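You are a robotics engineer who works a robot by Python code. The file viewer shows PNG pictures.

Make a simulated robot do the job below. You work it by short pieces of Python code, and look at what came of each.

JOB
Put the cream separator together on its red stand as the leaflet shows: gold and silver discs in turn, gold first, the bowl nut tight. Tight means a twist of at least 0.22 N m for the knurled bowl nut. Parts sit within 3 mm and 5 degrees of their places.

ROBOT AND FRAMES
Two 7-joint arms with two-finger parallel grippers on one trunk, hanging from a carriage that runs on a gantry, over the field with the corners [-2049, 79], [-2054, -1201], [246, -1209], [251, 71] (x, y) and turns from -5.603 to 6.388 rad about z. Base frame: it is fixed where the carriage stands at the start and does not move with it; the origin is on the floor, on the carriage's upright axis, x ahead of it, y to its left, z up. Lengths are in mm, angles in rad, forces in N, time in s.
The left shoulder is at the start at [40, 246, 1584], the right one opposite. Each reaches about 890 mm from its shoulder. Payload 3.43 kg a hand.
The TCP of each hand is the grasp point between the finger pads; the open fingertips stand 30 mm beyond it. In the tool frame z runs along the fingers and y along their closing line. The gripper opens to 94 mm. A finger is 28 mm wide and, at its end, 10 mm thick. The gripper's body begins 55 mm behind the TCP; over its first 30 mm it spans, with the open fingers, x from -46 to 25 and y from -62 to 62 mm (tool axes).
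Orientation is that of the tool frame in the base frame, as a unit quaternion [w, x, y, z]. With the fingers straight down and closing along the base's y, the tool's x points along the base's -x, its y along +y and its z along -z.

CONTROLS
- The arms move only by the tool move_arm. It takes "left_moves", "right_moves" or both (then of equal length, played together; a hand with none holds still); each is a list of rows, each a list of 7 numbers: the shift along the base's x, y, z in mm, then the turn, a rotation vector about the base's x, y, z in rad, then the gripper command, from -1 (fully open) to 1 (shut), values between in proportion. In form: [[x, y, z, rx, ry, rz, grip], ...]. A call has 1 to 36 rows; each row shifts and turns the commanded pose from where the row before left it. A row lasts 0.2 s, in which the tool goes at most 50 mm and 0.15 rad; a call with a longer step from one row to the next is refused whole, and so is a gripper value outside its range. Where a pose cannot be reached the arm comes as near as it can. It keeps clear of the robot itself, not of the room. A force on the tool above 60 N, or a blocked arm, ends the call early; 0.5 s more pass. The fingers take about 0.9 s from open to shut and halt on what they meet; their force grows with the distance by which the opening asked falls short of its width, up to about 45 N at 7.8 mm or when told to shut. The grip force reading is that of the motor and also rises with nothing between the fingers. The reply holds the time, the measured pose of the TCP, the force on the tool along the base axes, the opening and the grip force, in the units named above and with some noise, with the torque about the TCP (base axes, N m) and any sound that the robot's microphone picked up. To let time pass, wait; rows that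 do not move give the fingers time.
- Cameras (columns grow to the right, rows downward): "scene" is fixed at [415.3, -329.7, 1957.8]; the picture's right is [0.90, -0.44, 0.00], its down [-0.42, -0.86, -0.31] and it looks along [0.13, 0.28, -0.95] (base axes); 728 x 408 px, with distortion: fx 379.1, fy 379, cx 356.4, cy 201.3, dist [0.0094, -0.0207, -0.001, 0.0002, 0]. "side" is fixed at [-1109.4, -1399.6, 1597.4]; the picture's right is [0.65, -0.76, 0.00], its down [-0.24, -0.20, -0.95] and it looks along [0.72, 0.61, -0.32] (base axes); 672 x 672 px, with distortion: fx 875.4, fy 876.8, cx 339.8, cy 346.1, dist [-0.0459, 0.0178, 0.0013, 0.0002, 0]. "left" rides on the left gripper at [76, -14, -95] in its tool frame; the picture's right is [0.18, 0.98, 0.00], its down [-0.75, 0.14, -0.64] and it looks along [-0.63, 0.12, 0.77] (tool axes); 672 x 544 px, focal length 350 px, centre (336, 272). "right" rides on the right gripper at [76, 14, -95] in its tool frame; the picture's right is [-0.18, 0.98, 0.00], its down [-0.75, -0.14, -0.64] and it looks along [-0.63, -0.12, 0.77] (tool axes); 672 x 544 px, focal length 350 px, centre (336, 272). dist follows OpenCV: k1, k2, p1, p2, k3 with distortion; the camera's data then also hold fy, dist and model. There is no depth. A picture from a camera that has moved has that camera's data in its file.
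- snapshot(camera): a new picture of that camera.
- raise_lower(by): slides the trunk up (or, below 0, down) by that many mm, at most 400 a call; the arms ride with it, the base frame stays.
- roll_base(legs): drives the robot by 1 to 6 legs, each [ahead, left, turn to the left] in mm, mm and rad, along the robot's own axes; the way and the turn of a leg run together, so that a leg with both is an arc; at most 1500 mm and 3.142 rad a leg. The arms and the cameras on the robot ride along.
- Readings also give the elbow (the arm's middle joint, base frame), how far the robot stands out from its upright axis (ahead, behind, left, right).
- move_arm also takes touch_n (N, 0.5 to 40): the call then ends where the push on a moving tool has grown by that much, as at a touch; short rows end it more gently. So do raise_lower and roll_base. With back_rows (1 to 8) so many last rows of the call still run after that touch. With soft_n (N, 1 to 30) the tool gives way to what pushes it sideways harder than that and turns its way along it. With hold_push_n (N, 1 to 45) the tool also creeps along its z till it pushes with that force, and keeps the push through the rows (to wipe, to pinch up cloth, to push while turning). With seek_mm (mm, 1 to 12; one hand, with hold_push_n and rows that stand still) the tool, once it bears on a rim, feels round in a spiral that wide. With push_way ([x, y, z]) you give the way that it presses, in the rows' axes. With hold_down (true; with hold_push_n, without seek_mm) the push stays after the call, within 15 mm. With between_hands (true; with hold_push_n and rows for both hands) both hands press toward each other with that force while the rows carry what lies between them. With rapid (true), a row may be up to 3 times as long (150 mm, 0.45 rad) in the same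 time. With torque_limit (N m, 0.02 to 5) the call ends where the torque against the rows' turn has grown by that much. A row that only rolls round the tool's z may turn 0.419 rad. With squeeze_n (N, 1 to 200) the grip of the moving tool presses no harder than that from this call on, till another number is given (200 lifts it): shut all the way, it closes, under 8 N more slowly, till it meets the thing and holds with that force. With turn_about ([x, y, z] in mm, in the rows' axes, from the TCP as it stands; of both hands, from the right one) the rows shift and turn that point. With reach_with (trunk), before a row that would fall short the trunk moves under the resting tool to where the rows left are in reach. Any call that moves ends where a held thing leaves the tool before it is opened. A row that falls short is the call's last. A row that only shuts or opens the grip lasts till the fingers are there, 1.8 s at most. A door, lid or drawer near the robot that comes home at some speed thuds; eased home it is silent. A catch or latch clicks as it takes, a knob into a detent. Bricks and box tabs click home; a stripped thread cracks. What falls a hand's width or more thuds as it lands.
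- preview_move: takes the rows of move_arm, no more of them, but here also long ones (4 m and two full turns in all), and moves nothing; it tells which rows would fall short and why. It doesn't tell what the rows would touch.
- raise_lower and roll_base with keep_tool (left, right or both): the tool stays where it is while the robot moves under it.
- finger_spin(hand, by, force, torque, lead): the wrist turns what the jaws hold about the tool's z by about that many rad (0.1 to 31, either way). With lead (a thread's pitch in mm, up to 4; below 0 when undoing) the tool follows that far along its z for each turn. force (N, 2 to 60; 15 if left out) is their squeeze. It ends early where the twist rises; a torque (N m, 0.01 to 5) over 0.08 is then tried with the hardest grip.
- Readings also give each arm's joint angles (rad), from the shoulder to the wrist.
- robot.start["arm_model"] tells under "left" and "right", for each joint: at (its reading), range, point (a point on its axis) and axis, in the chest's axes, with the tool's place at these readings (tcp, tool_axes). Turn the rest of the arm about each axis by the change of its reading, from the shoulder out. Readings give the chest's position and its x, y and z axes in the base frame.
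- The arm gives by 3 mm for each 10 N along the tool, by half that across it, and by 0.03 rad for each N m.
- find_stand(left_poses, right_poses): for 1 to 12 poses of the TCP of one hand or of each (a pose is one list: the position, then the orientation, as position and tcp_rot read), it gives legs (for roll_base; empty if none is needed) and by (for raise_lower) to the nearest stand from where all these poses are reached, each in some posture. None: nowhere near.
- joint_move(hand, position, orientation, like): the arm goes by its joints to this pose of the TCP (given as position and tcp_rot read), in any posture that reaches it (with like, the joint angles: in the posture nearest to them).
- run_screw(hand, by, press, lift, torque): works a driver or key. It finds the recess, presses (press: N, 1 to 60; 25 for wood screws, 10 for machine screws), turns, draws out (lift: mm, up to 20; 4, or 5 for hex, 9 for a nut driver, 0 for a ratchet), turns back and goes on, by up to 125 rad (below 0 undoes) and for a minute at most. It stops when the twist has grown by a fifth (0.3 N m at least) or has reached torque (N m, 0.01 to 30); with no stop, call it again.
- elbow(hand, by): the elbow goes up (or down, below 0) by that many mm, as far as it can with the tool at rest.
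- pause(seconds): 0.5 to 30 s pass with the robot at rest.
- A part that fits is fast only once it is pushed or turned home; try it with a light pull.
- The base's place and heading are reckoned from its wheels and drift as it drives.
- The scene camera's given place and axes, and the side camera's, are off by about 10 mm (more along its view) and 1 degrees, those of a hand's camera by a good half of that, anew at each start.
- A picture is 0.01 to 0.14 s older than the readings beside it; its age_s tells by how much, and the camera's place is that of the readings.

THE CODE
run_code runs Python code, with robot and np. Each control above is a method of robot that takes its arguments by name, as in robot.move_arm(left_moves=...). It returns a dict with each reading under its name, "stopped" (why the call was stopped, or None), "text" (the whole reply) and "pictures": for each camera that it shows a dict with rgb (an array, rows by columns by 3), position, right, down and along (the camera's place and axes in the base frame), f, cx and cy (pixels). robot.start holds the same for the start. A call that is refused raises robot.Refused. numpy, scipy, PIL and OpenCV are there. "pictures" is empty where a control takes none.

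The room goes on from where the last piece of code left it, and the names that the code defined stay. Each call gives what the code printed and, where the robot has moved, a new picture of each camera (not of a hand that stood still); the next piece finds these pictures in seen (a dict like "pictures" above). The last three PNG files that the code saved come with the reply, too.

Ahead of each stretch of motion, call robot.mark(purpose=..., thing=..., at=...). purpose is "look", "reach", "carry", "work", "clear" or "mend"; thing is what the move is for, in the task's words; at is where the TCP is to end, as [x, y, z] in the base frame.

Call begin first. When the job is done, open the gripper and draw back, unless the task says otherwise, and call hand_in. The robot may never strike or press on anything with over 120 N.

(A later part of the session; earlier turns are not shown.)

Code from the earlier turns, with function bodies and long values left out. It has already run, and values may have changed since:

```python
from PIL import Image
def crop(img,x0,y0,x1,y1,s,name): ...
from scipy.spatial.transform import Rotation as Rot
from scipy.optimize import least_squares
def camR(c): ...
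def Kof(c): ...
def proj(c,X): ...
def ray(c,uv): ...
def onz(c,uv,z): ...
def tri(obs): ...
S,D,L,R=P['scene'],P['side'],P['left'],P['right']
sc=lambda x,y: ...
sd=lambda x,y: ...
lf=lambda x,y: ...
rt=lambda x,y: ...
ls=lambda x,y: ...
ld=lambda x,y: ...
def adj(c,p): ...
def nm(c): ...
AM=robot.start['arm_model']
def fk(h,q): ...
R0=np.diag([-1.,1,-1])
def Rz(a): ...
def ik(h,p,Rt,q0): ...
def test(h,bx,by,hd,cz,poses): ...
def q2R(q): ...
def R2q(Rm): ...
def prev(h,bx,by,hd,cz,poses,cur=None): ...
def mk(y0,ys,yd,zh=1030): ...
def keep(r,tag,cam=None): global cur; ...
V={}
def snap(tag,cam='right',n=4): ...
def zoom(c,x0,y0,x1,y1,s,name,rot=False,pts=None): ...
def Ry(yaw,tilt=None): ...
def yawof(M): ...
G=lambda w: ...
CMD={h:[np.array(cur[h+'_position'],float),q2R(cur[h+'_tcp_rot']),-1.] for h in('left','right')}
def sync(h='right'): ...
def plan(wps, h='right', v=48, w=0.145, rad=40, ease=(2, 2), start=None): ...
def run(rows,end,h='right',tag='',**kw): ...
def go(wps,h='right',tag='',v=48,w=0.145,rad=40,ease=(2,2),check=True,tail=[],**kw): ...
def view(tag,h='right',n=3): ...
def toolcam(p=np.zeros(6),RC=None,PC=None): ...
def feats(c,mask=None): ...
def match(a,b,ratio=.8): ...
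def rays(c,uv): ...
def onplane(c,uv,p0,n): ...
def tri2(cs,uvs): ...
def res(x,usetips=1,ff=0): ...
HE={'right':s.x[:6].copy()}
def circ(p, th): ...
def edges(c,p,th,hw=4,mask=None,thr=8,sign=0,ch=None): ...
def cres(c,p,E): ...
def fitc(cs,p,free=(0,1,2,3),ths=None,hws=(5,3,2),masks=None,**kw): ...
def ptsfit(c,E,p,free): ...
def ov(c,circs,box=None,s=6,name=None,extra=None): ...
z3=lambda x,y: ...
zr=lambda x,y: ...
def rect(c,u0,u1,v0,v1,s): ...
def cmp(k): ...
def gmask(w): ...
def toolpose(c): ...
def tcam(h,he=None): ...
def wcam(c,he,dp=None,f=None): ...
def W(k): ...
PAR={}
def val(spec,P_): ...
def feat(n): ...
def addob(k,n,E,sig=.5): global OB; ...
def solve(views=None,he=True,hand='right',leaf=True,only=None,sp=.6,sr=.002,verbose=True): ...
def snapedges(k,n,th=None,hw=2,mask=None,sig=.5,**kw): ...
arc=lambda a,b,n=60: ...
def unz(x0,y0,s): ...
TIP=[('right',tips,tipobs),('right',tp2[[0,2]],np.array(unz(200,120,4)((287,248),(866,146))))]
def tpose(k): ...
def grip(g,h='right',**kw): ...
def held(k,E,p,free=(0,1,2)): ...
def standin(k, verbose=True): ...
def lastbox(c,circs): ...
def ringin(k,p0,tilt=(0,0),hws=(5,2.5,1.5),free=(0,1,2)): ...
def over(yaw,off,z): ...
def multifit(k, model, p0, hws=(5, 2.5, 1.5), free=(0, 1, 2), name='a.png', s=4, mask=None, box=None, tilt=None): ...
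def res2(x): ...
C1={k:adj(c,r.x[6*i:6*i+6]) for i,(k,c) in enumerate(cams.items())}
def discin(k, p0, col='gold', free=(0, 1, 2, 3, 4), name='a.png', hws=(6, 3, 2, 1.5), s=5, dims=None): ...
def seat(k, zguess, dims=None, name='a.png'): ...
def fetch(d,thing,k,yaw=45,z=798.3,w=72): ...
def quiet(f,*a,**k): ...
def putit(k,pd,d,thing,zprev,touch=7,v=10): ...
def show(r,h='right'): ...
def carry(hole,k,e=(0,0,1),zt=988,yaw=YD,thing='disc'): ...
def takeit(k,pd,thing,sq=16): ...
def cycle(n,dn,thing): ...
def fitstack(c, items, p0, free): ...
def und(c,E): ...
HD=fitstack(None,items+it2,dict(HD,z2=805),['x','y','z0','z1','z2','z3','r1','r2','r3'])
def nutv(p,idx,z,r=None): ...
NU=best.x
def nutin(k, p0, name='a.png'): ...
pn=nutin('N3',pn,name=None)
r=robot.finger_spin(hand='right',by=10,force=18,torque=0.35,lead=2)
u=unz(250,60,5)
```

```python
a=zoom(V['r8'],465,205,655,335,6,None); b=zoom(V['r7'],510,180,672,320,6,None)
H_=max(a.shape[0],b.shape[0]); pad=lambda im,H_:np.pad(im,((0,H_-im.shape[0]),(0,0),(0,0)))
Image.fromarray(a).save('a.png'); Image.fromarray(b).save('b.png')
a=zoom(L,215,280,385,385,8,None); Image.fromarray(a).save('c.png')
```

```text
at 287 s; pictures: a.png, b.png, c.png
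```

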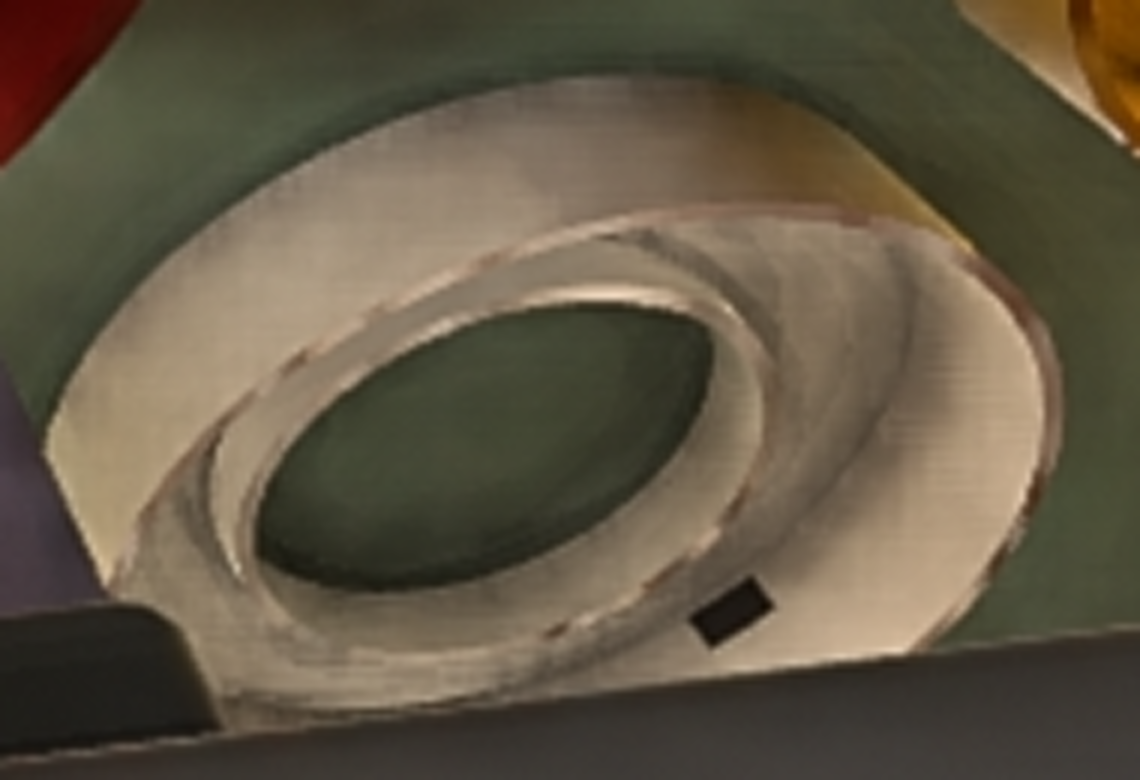

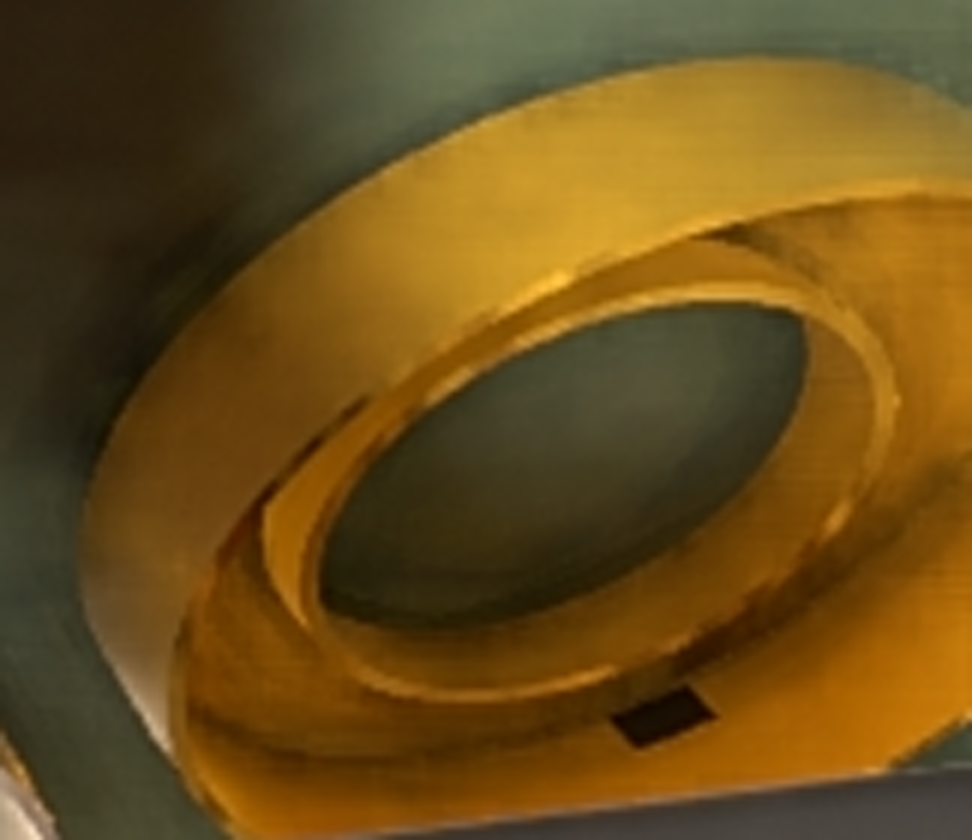

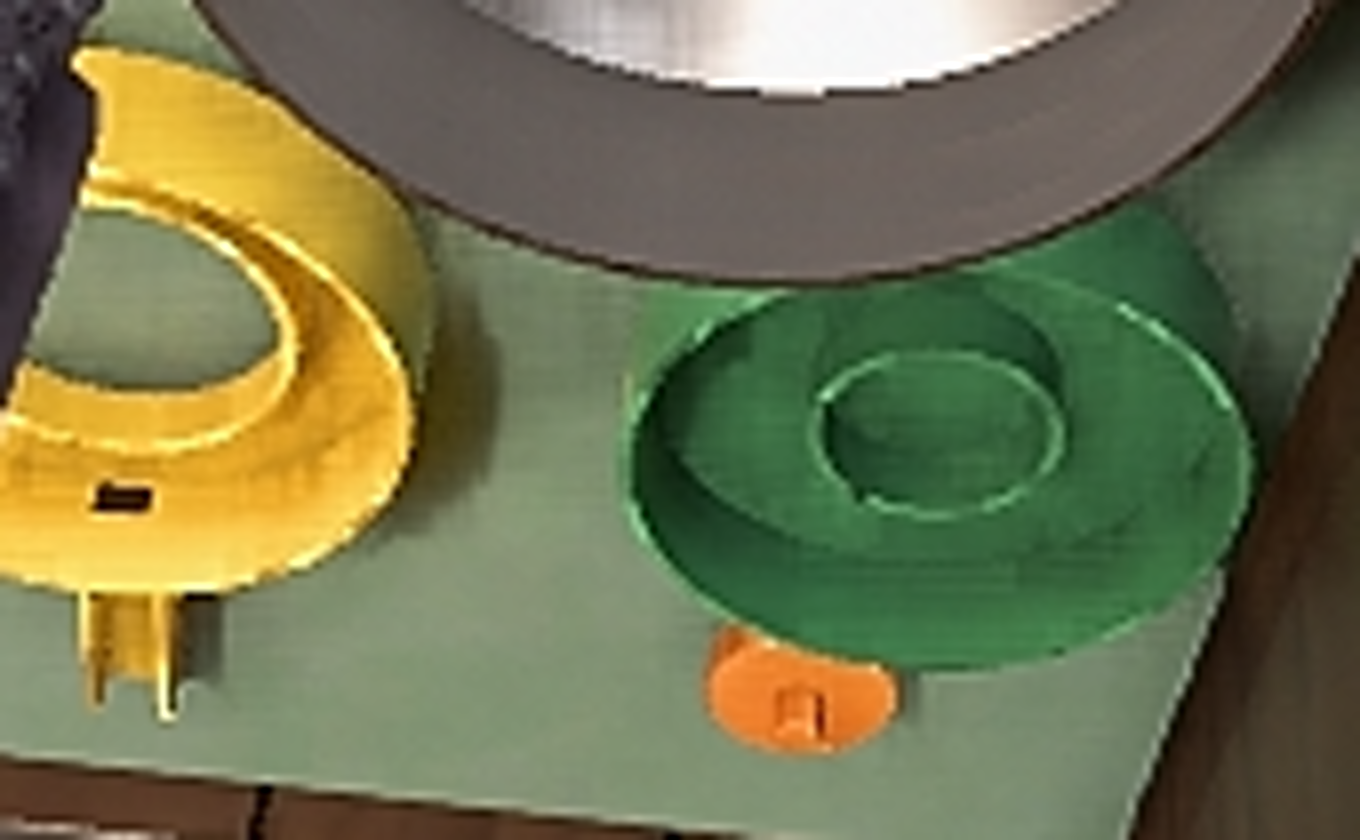

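```python
zoom(S,340,60,530,210,8,'a.png'); zoom(D,280,300,490,375,7.5,'b.png')
n=np.array([PAR['lf0'],-np.sin(PAR['lf1']),np.cos(PAR['lf1'])]);n/=np.linalg.norm(n);p0=np.array([400,240+PAR['lf2'],830.])
ex=np.cross([0,0,1.],n);ex/=np.linalg.norm(ex);ey=np.cross(n,ex)
Image.fromarray(np.vstack([rect(W('r2'),-230,20,-90,5,6.5),rect(W('r1'),-310,-60,-90,5,6.5)])).save('c.png')
```

```text
at 287 s; pictures: a.png, b.png, c.png
```

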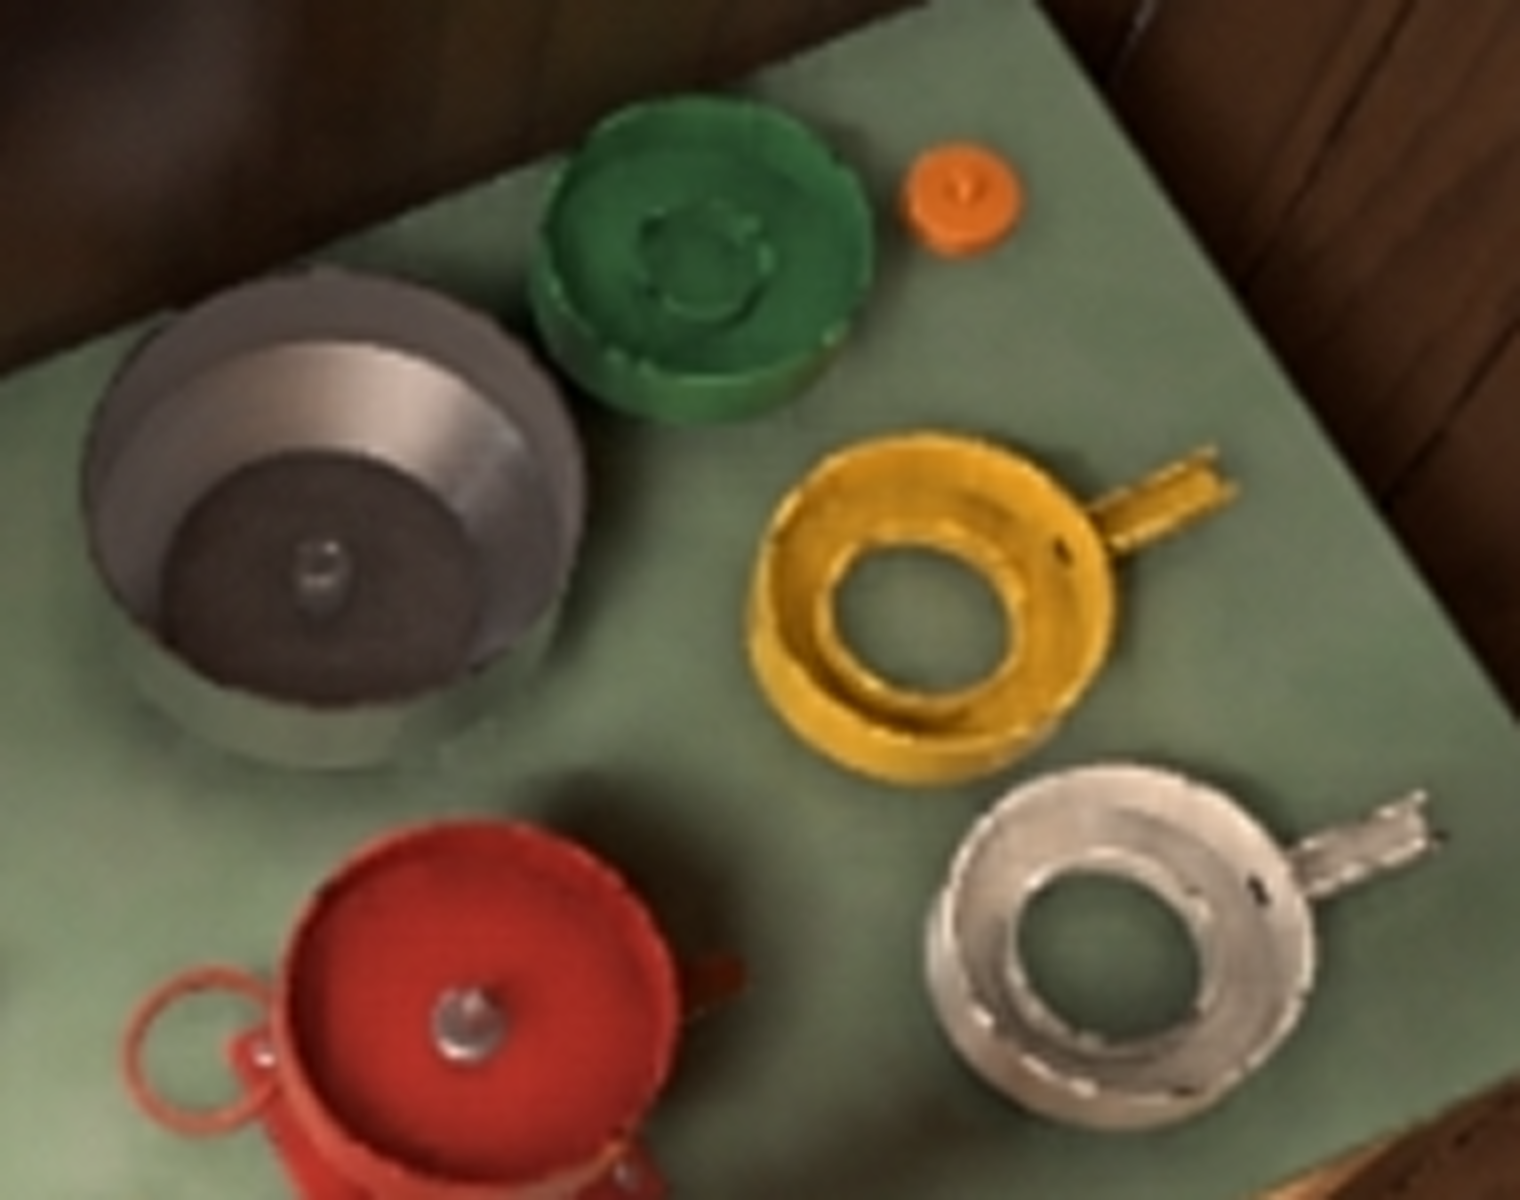

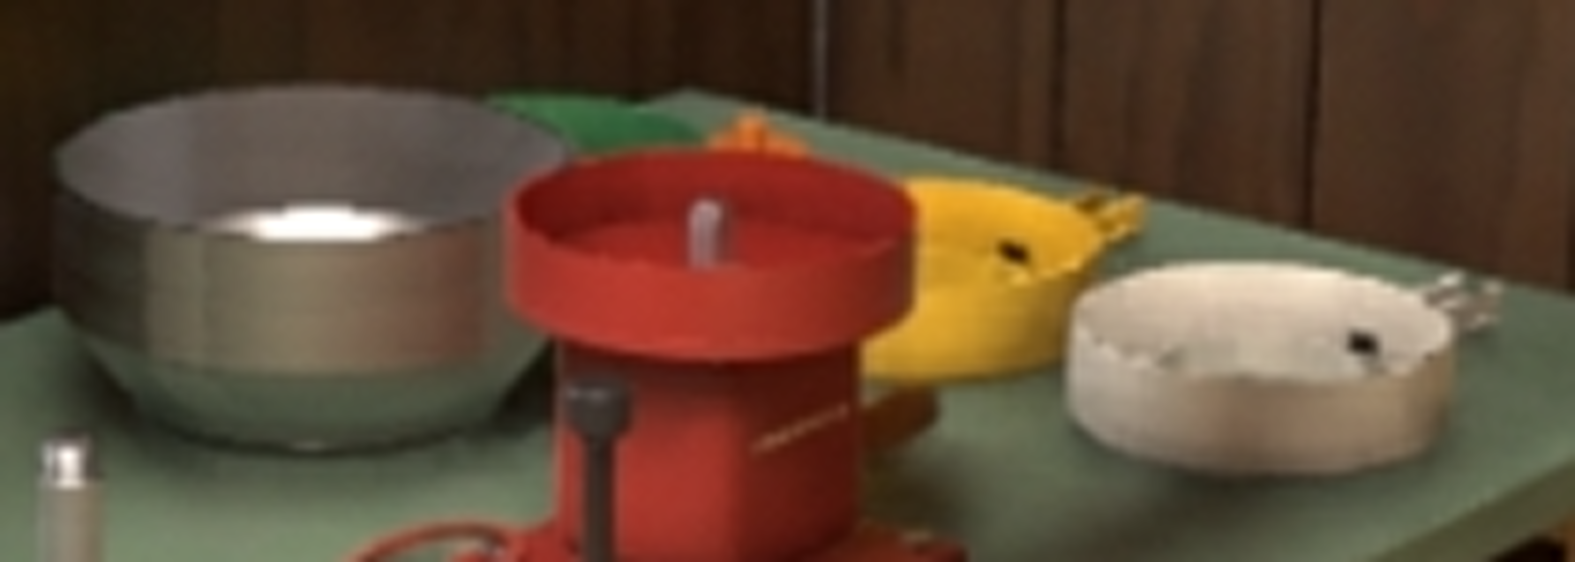

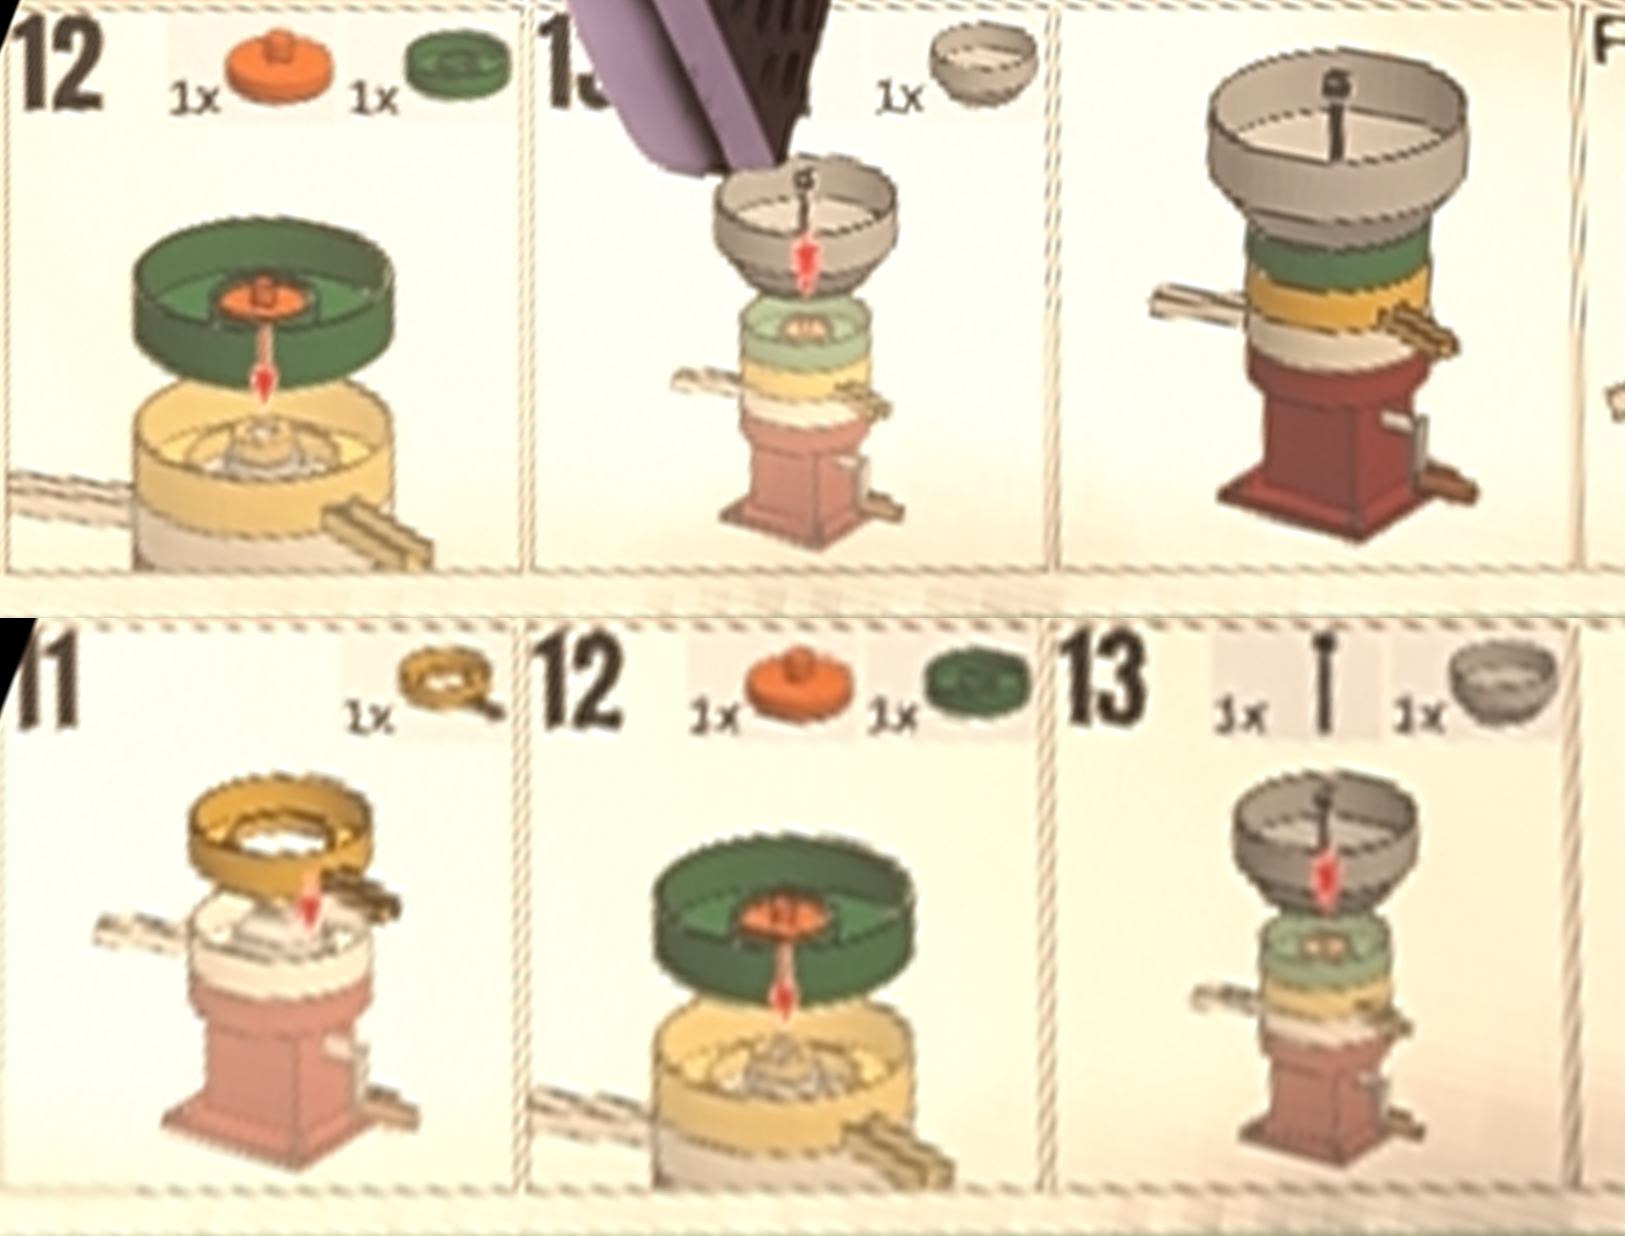

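```python
def pin(c): return {k:v for k,v in c.items() if k not in('dist','fy')}
Sp,Dp,Lp=pin(C1['S']),pin(C1['D']),C1['L']
us=lambda *P_:und(C1['S'],unz(340,60,8)(*P_)); ud=lambda *P_:und(C1['D'],unz(280,300,7.5)(*P_))
u=unz(465,205,6); c=W('r8')
WH=fitstack(None,[(c,u((760,203),(500,250),(300,355),(150,495),(950,240),(1060,390),(1010,560),(930,645)),'z2','r'),(c,u((640,73),(400,115),(200,235),(60,400),(800,100)),'z0','r'),
(c,u((600,285),(400,333),(245,520),(330,650),(560,640),(775,410),(720,305)),'zc','rc'),(c,u((580,303),(400,352),(256,540),(740,340),(762,410)),'zc','ri'),(c,u((400,590),(600,520),(712,380)),'zb','ri'),(c,u((910,330),(850,455),(760,545)),'zf','rw'),(c,u((740,300),(660,240),(207,480)),'zf','rc'),
(Sp,us((1120,762),(945,900),(1100,1093),(1313,940),(1240,810),(1250,1060),(990,1025)),'z2','r'),(Sp,us((1110,1128),(970,1060),(927,960)),'z0','r'),
(Dp,ud((1250,262),(1067,320),(1260,378),(1455,325)),'z2','r'),(Dp,ud((1260,473),(1100,440),(1420,445)),'z0','r')],dict(x=975,y=-70,z0=753,z2=790,r=75,zc=775,rc=42,ri=39,zb=753,zf=757,rw=72),['x','y','z0','z2','r','zc','rc','ri','zb','zf'])
u=unz(510,180,6); c=W('r7')
YE=fitstack(None,[(c,u((920,180),(700,230),(450,335),(260,500),(168,700),(210,820)),'z2','r'),(c,u((780,57),(500,115),(250,270),(90,480)),'z0','r'),
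(c,u((730,283),(520,335),(300,580),(470,702),(780,585),(897,410),(850,310)),'zc','rc'),(c,u((730,301),(520,355),(318,590),(470,688),(877,410)),'zc','ri'),(c,u((450,628),(700,530),(807,360)),'zb','ri'),(c,u((700,237),(790,270),(262,520)),'zf','rc'),
(Sp,us((930,432),(762,590),(920,740),(1113,590),(1050,480),(1060,715),(810,690)),'z2','r'),(Sp,us((930,785),(790,720),(746,630)),'z0','r')],dict(x=980,y=100,z0=753,z2=790,r=75,zc=775,rc=42,ri=39,zb=753,zf=757,rw=72),['x','y','z0','z2','r','zc','rc','ri','zb','zf'])
u=unz(215,280,8)
GR=fitstack(None,[(Lp,u((626,470),(700,335),(720,612),(950,671),(1180,600),(1255,470),(1150,325)),'z2','r'),(Lp,u((940,350),(810,430),(940,520),(1068,435)),'zc','rc'),(Lp,u((1000,300),(1060,370),(830,330)),'zf','rc'),
(Sp,us((705,92),(543,235),(700,378),(873,235),(820,135),(590,340),(830,335)),'z2','r'),(Sp,us((700,422),(570,365)),'z0','r'),(Sp,us((705,200),(640,260),(700,312),(772,255)),'zc','rc')],dict(x=985,y=290,z0=753,z2=790,r=75,zc=775,rc=30,zf=757),['x','y','z0','z2','r','zc','rc','zf'])
FL=fitstack(None,[(Lp,u((705,690),(800,755),(898,695),(740,645)),'z1','r'),(Sp,us((965,143),(906,195),(1022,195),(962,246)),'z1','r'),(Lp,u((780,720),(803,738),(825,720),(803,703)),'z2','r2'),(Dp,ud((745,114),(768,114),(756,111)),'z2','r2')],dict(x=1109,y=283,z1=762,r=26,z2=776,r2=5),['x','y','z1','r','z2','r2'])
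ul=lambda *P_:[lf(*p) for p in P_]
TK=fitstack(None,[(Lp,ul((1100,668),(1355,890),(1085,1103),(860,760),(1280,740),(1290,1030),(880,1020)),'z2','r'),(Sp,us((330,265),(82,480),(340,708),(587,480),(170,320),(500,330),(160,640),(520,650)),'z2','r'),(Dp,ud((320,85),(55,160),(300,240)),'z2','r'),
(Lp,ul((932,780),(1095,915),(1256,780),(1200,880)),'zf','rf'),(Sp,us((325,450),(163,600),(485,590)),'zf','rf'),(Lp,ul((1085,1020),(920,955),(1290,950)),'z1','rw'),(Sp,us((330,342),(150,420),(500,420)),'z1','rw'),(Dp,ud((300,375),(100,340)),'z1','r'),
(Lp,ul((1068,815),(1092,795),(1117,818),(1092,840)),'zt','rt'),(Sp,us((322,540),(297,565),(347,565),(322,590)),'zt','rt')],dict(x=753,y=229,z2=838,r=105,zf=755,rf=70,z1=790,rw=103,zt=783,rt=9),['x','y','z2','r','zf','rf','z1','zt','rt'])
for nme,pts_ in [('white tip',[(1422,793),(1445,838)]),('yellow tip',[(1213,447),(1238,492)])]:
    print(nme,[onz(C1['S'],unz(340,60,8)(p)[0],778).round(1) for p in pts_])
print('wall?',onz(C1['S'],(467,57),748))
```

```text
{'x': 974.4, 'y': -70.2, 'z0': 753.4, 'z2': 790.1, 'r': 74.5, 'zc': 769.9, 'rc': 45.1, 'ri': 41.6, 'zb': 753.9, 'zf': 755.4, 'rw': 72.0} rms 0.64
{'x': 989.8, 'y': 102.1, 'z0': 749.0, 'z2': 786.4, 'r': 76.6, 'zc': 764.8, 'rc': 45.7, 'ri': 42.5, 'zb': 748.5, 'zf': 750.7, 'rw': 72.0} rms 0.34
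{'x': 1004.8, 'y': 303.3, 'z0': 736.6, 'z2': 772.4, 'r': 77.8, 'zc': 757.4, 'rc': 32.3, 'zf': 736.6} rms 0.23
{'x': 1105.3, 'y': 283.3, 'z1': 768.0, 'r': 26.8, 'z2': 775.7, 'r2': 6.6} rms 0.31
{'x': 755.2, 'y': 230.2, 'z2': 847.3, 'r': 103.9, 'zf': 754.6, 'rf': 71.4, 'z1': 795.9, 'rw': 103.0, 'zt': 779.9, 'rt': 11.0} rms 0.68
white tip [array([1129.5,  -68.3,  778. ]), array([1127. ,  -90.1,  778. ])]
yellow tip [array([1137. ,  113.9,  778. ]), array([1135.1,   89.8,  778. ])]
wall? [1204.663  385.066  748.   ]
at 287 s; pictures: none, as the robot has not moved
```

```python
import inspect
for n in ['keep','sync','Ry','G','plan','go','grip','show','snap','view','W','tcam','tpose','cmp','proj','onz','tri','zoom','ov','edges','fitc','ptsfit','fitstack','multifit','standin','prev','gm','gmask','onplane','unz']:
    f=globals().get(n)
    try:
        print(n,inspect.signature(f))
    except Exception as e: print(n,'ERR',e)
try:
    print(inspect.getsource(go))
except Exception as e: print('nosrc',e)
print(HE, TIP if 'TIP' in globals() else None)
print(CMD)
print(list(cur.keys()))
print(cur.get('text'))
from PIL import Image
for cam in ['scene','side']:
    r=robot.snapshot(camera=cam)
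    Image.fromarray(r['pictures'][cam]['rgb']).resize((r['pictures'][cam]['rgb'].shape[1]*2,r['pictures'][cam]['rgb'].shape[0]*2),Image.LANCZOS).save(f'/tmp/{cam}_now.png')
```

```text
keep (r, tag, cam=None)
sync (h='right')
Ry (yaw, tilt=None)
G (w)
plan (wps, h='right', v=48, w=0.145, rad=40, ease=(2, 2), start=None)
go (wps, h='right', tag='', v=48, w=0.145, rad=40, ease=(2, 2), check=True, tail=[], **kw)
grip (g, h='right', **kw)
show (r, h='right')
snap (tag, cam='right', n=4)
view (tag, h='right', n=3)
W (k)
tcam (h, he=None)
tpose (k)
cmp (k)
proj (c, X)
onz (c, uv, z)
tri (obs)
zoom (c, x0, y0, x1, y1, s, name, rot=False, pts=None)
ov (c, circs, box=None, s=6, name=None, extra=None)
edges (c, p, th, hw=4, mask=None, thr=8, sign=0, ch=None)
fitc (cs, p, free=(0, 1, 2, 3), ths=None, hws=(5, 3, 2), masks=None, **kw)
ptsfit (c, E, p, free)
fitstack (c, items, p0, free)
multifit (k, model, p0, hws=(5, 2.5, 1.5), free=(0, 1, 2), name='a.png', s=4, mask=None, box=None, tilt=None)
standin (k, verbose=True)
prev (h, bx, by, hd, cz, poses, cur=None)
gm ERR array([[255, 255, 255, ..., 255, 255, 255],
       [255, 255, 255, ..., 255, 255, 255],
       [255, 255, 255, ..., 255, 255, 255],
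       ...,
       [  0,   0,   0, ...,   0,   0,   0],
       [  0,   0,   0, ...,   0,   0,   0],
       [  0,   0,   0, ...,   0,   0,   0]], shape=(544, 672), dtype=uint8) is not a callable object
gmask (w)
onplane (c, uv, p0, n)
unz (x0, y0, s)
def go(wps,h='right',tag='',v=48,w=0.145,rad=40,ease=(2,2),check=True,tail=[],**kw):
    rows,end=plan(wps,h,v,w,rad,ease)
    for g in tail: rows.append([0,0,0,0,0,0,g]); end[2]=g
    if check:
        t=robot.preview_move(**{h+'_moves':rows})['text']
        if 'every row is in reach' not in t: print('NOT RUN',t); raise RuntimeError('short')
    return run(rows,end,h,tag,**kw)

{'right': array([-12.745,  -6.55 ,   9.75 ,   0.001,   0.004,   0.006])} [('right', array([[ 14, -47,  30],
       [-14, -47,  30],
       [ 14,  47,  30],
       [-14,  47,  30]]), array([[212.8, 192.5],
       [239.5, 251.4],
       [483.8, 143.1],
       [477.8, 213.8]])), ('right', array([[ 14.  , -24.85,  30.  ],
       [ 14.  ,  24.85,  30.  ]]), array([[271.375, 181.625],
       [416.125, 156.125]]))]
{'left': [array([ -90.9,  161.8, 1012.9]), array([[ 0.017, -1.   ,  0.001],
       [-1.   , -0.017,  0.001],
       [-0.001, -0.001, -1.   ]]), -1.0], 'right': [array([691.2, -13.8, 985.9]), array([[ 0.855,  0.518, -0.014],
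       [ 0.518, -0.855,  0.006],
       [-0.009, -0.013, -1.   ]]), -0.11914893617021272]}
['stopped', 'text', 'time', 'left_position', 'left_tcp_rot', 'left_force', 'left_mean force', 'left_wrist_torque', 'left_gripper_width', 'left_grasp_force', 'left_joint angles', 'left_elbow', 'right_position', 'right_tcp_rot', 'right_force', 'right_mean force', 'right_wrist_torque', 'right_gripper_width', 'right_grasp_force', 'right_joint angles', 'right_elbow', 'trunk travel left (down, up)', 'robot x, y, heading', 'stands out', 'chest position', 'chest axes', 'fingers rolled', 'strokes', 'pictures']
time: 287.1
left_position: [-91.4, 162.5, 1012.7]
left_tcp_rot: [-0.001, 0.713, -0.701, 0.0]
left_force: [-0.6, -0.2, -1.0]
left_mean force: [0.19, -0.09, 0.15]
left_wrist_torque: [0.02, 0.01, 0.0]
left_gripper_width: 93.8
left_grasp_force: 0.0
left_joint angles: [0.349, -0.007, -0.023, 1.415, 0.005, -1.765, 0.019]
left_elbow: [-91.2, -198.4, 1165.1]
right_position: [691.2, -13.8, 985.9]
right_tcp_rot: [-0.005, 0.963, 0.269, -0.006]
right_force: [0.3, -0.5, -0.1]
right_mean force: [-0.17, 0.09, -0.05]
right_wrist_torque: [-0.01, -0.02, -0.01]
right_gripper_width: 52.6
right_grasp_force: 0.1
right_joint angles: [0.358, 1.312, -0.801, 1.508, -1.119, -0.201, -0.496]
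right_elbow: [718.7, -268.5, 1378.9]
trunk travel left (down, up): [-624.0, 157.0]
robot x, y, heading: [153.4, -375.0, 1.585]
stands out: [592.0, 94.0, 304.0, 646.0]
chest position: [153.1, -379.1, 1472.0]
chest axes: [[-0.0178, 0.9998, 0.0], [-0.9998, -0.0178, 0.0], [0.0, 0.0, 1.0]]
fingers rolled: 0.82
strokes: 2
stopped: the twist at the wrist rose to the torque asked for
at 287 s; pictures: scene_now.png, side_now.png
```

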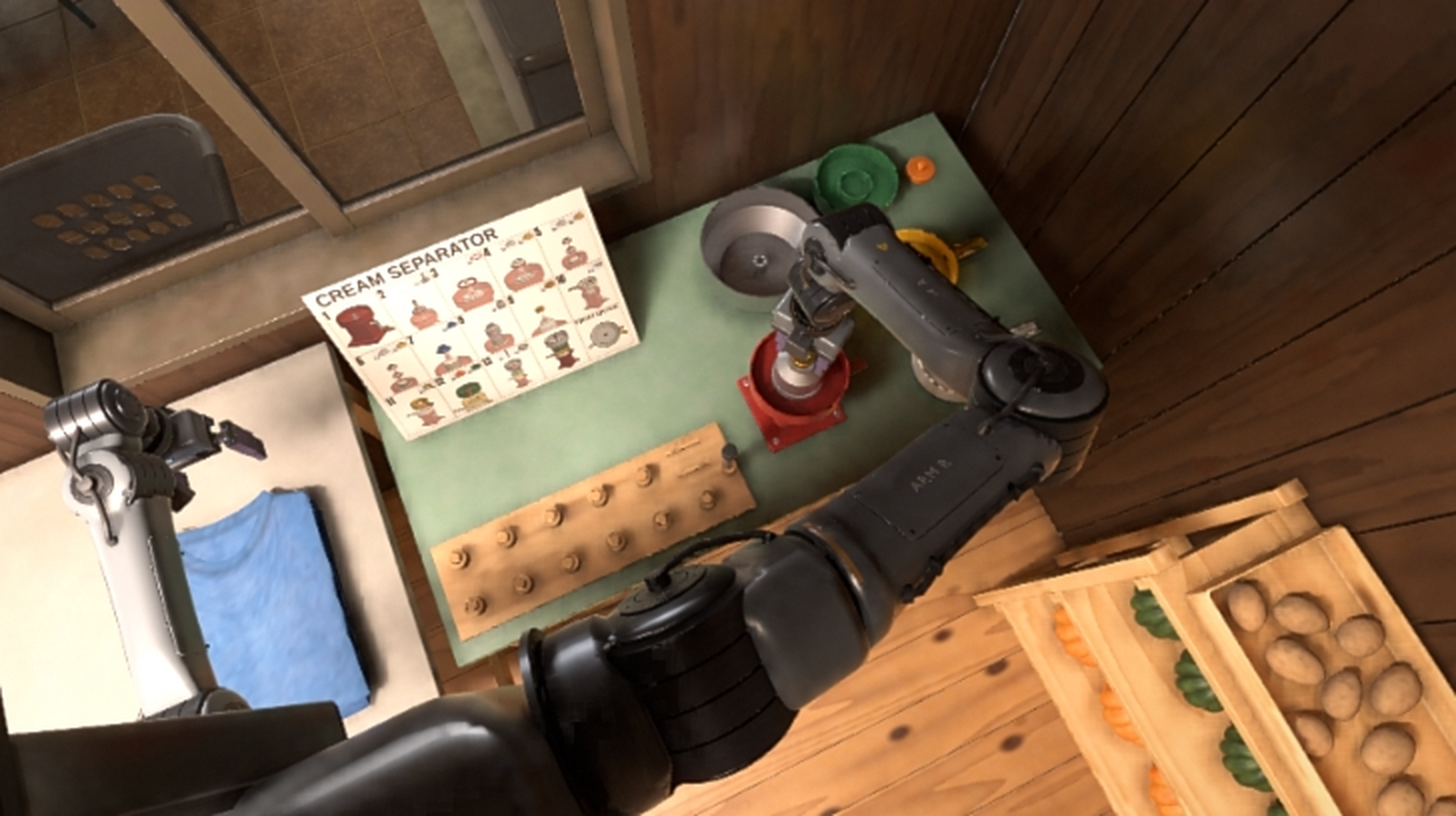

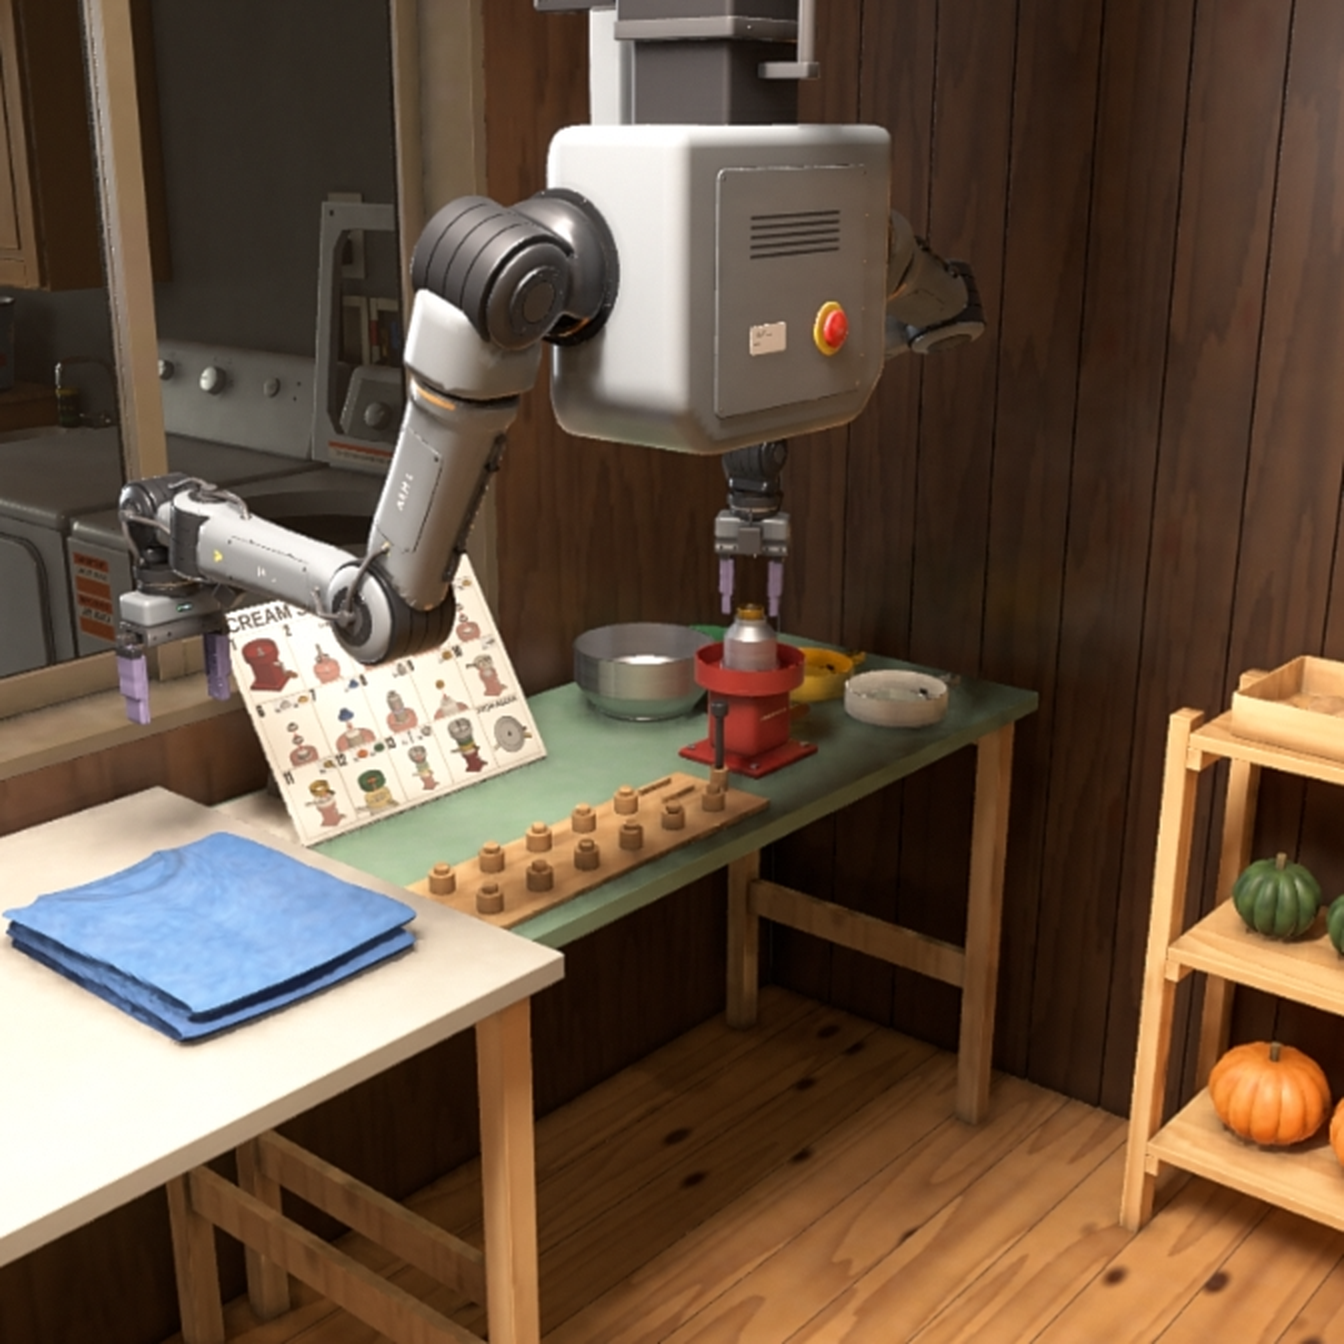

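```python
for h in ['left']: print(h,AM[h])
print(R0)
def prev2(h,bx,by,hd,cz,poses):
    p=np.array(cur[h+'_position']);Rc=q2R(cur[h+'_tcp_rot']);rows=[]
    Rb=Rz(np.radians(hd)); Rn=np.array(cur['chest axes']).T
    for n,pp,yaw in poses:
        pl=Rn@Rb.T@(np.array(pp,float)-[bx,by,cz])+np.array(cur['chest position']); Rt=Rn@Rb.T@(Ry(yaw) if np.isscalar(yaw) else yaw)
        rows.append(list(pl-p)+list(Rot.from_matrix(Rt@Rc.T).as_rotvec())+[-1]); p,Rc=pl,Rt
    r=robot.preview_move(**{h+'_moves':rows}); return r
r=prev2('left',248,60,-52,1420,[('a',(900,-70,900),-90),('a',(900,-70,795),-90)]); print(r['text']); print(r.keys())
zoom(V['l1'],180,150,540,330,4,'/tmp/a.png')
```

```text
left {'at': [0.34994, -0.00506, -0.02932, 1.41651, 0.02723, -1.76645, 0.00262], 'range': [[-1.15192, 2.96706], [-0.40143, 2.56563], [-2.56563, 2.56563], [0.03491, 2.51327], [-1.46608, 1.46608], [-2.00713, 2.00713], [-3.00197, 3.00197]], 'point': [[40.0, 173.2, 0.0], [40.0, 246.2, 0.0], [74.8, 245.7, -95.5], [185.5, 243.6, -307.5], [469.1, 235.1, -283.2], [545.8, 234.9, -268.0], [545.8, 234.9, -323.0]], 'axis': [[0.0, -1.0, 0.0], [0.9394, 0.0, 0.3428], [-0.3428, 0.005, 0.9394], [-0.0292, -0.9996, -0.0053], [-0.1944, 0.0005, 0.9809], [-0.0025, -1.0, 0.0], [0.0, 0.0, 1.0]], 'slides': [False, False, False, False, False, False, False], 'tcp': [545.8, 234.9, -458.0], 'tool_axes': [[-1.0, -0.0001, 0.0], [-0.0001, 1.0, 0.0], [0.0, 0.0, -1.0]]}
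[[-1.  0.  0.]
 [ 0.  1.  0.]
 [ 0.  0. -1.]]
every row is in reach
dict_keys(['stopped', 'text', 'every row is in reach', 'pictures'])
at 287 s; pictures: scene, side, a.png
```

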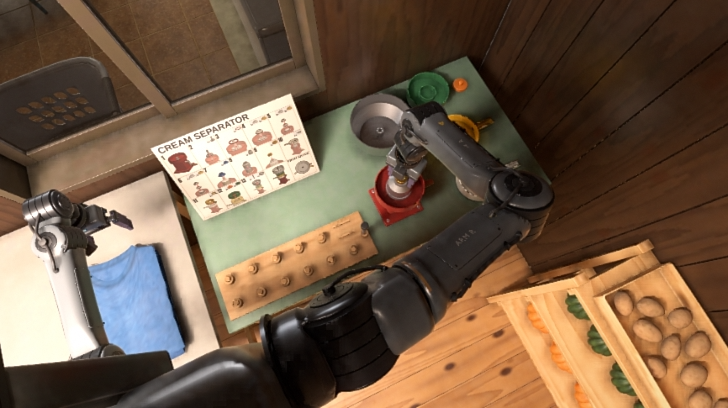

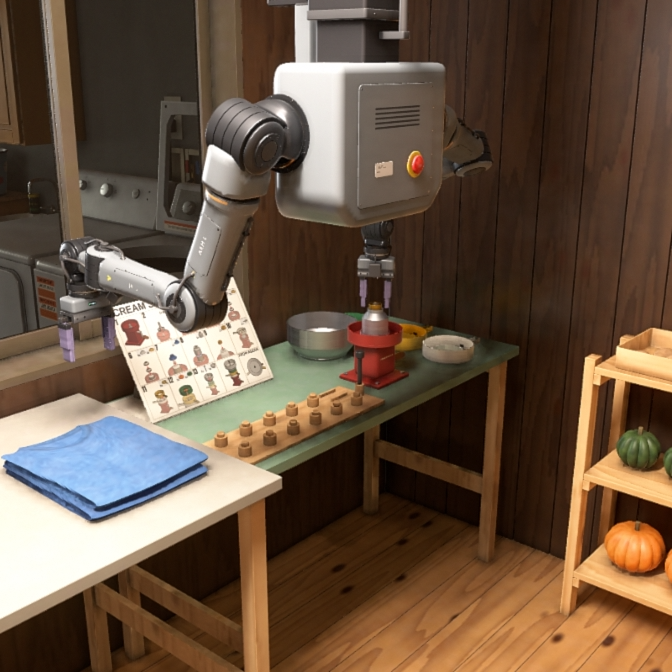

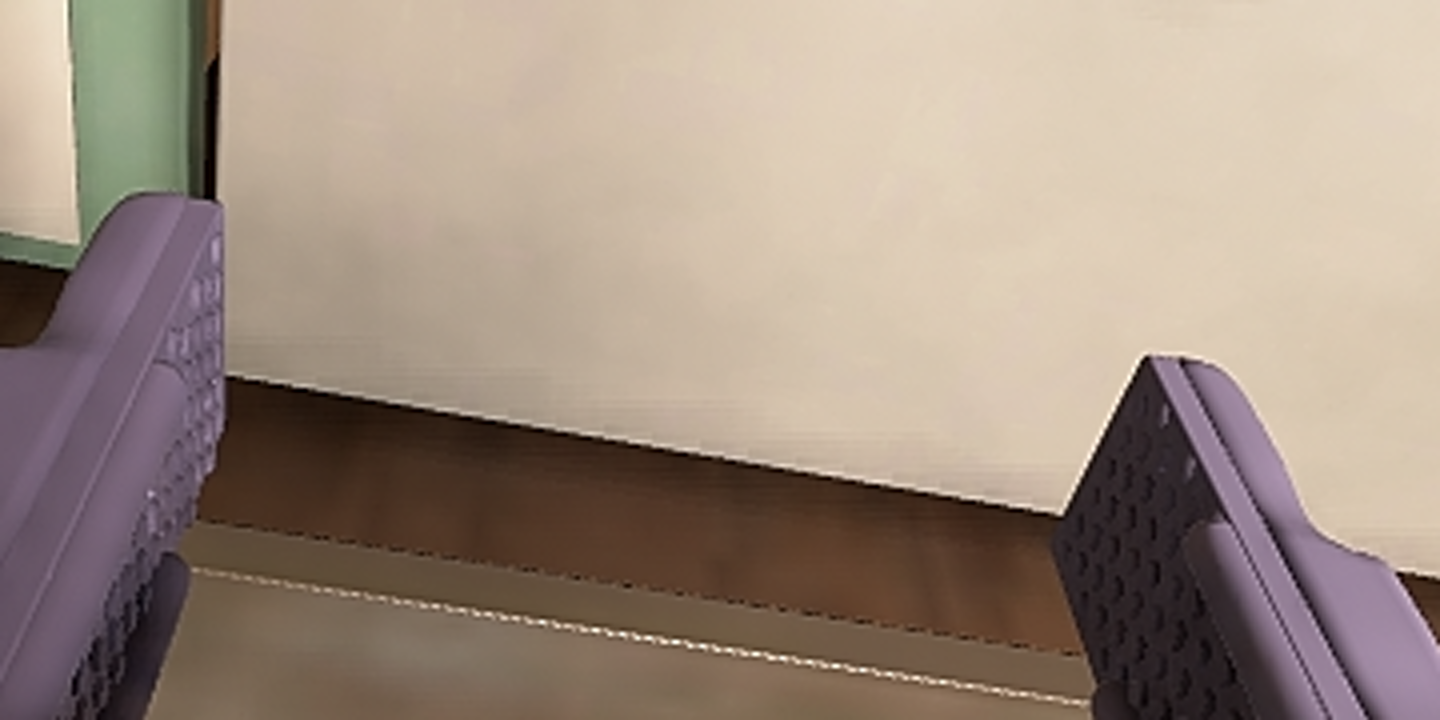

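```python
U=np.array(unz(180,150,4)((223,205),(224,428),(1147,356),(1051,541)))
T_=np.array([[14,-47,30],[-14,-47,30],[14,47,30],[-14,47,30]])
print(U, proj(tcam('left',np.zeros(6)),T_))
s=least_squares(lambda h:np.r_[(proj(tcam('left',h),T_)-U).ravel()/1.0,h[:3]/12,h[3:]/0.012],np.zeros(6))
print(s.x,np.degrees(s.x[3:]),s.fun[:8])
UR=TIP[0][2]
s2=least_squares(lambda h:np.r_[(proj(tcam('right',h),T_)-UR).ravel()/1.0,h[:3]/12,h[3:]/0.012],np.zeros(6)); print('right for comparison',s2.x,np.degrees(s2.x[3:]),HE['right'],np.degrees(HE['right'][3:]))
cl=V['l1']; print(cl.keys())
c=snap('l3','left',4); print(c['position'],camR(c)); Rt=q2R(cur['left_tcp_rot']); print(Rt.T@(c['position']-np.array(cur['left_position'])), camR(c)@Rt)
Image.fromarray(c['rgb']).save('/tmp/b.png')
```

```text
[[235.375 200.875]
 [235.625 256.625]
 [466.375 238.625]
 [442.375 284.875]] [[218.522 169.624]
 [220.272 231.339]
 [454.9   210.321]
 [430.405 263.247]]
[ 9.761 -7.031  5.52   0.001 -0.008  0.004] [ 0.046 -0.433  0.241] [ 0.293 -0.446  0.146  0.553  0.355 -1.301 -0.927  1.371]
right for comparison [-11.624  -7.098  11.019  -0.002  -0.011   0.001] [-0.096 -0.609  0.085] [-12.745  -6.55    9.75    0.001   0.004   0.006] [0.069 0.221 0.352]
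dict_keys(['position', 'right', 'down', 'along', 'f', 'cx', 'cy', 'age_s', 'rgb', 'all', 'rs'])
[ -78.    86.6 1108.9] [[-0.98  -0.2    0.   ]
 [-0.153  0.751  0.643]
 [-0.129  0.63  -0.766]]
[ 75.982 -12.247 -96.289] [[ 0.183  0.983 -0.002]
 [-0.754  0.139 -0.642]
 [-0.631  0.119  0.767]]
at 287 s; pictures: b.png
```

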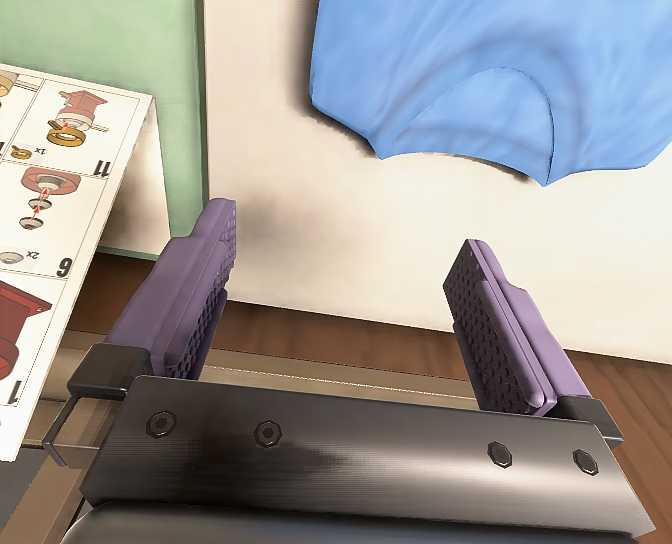

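```python
zoom(V['l3'],120,395,620,490,3,'/tmp/a.png'); zoom(V['r1'],60,320,660,460,2.5,'/tmp/b.png')
Image.fromarray(V['r1']['rgb']).save('/tmp/c.png')
```

```text
at 287 s; pictures: a.png, b.png, c.png
```

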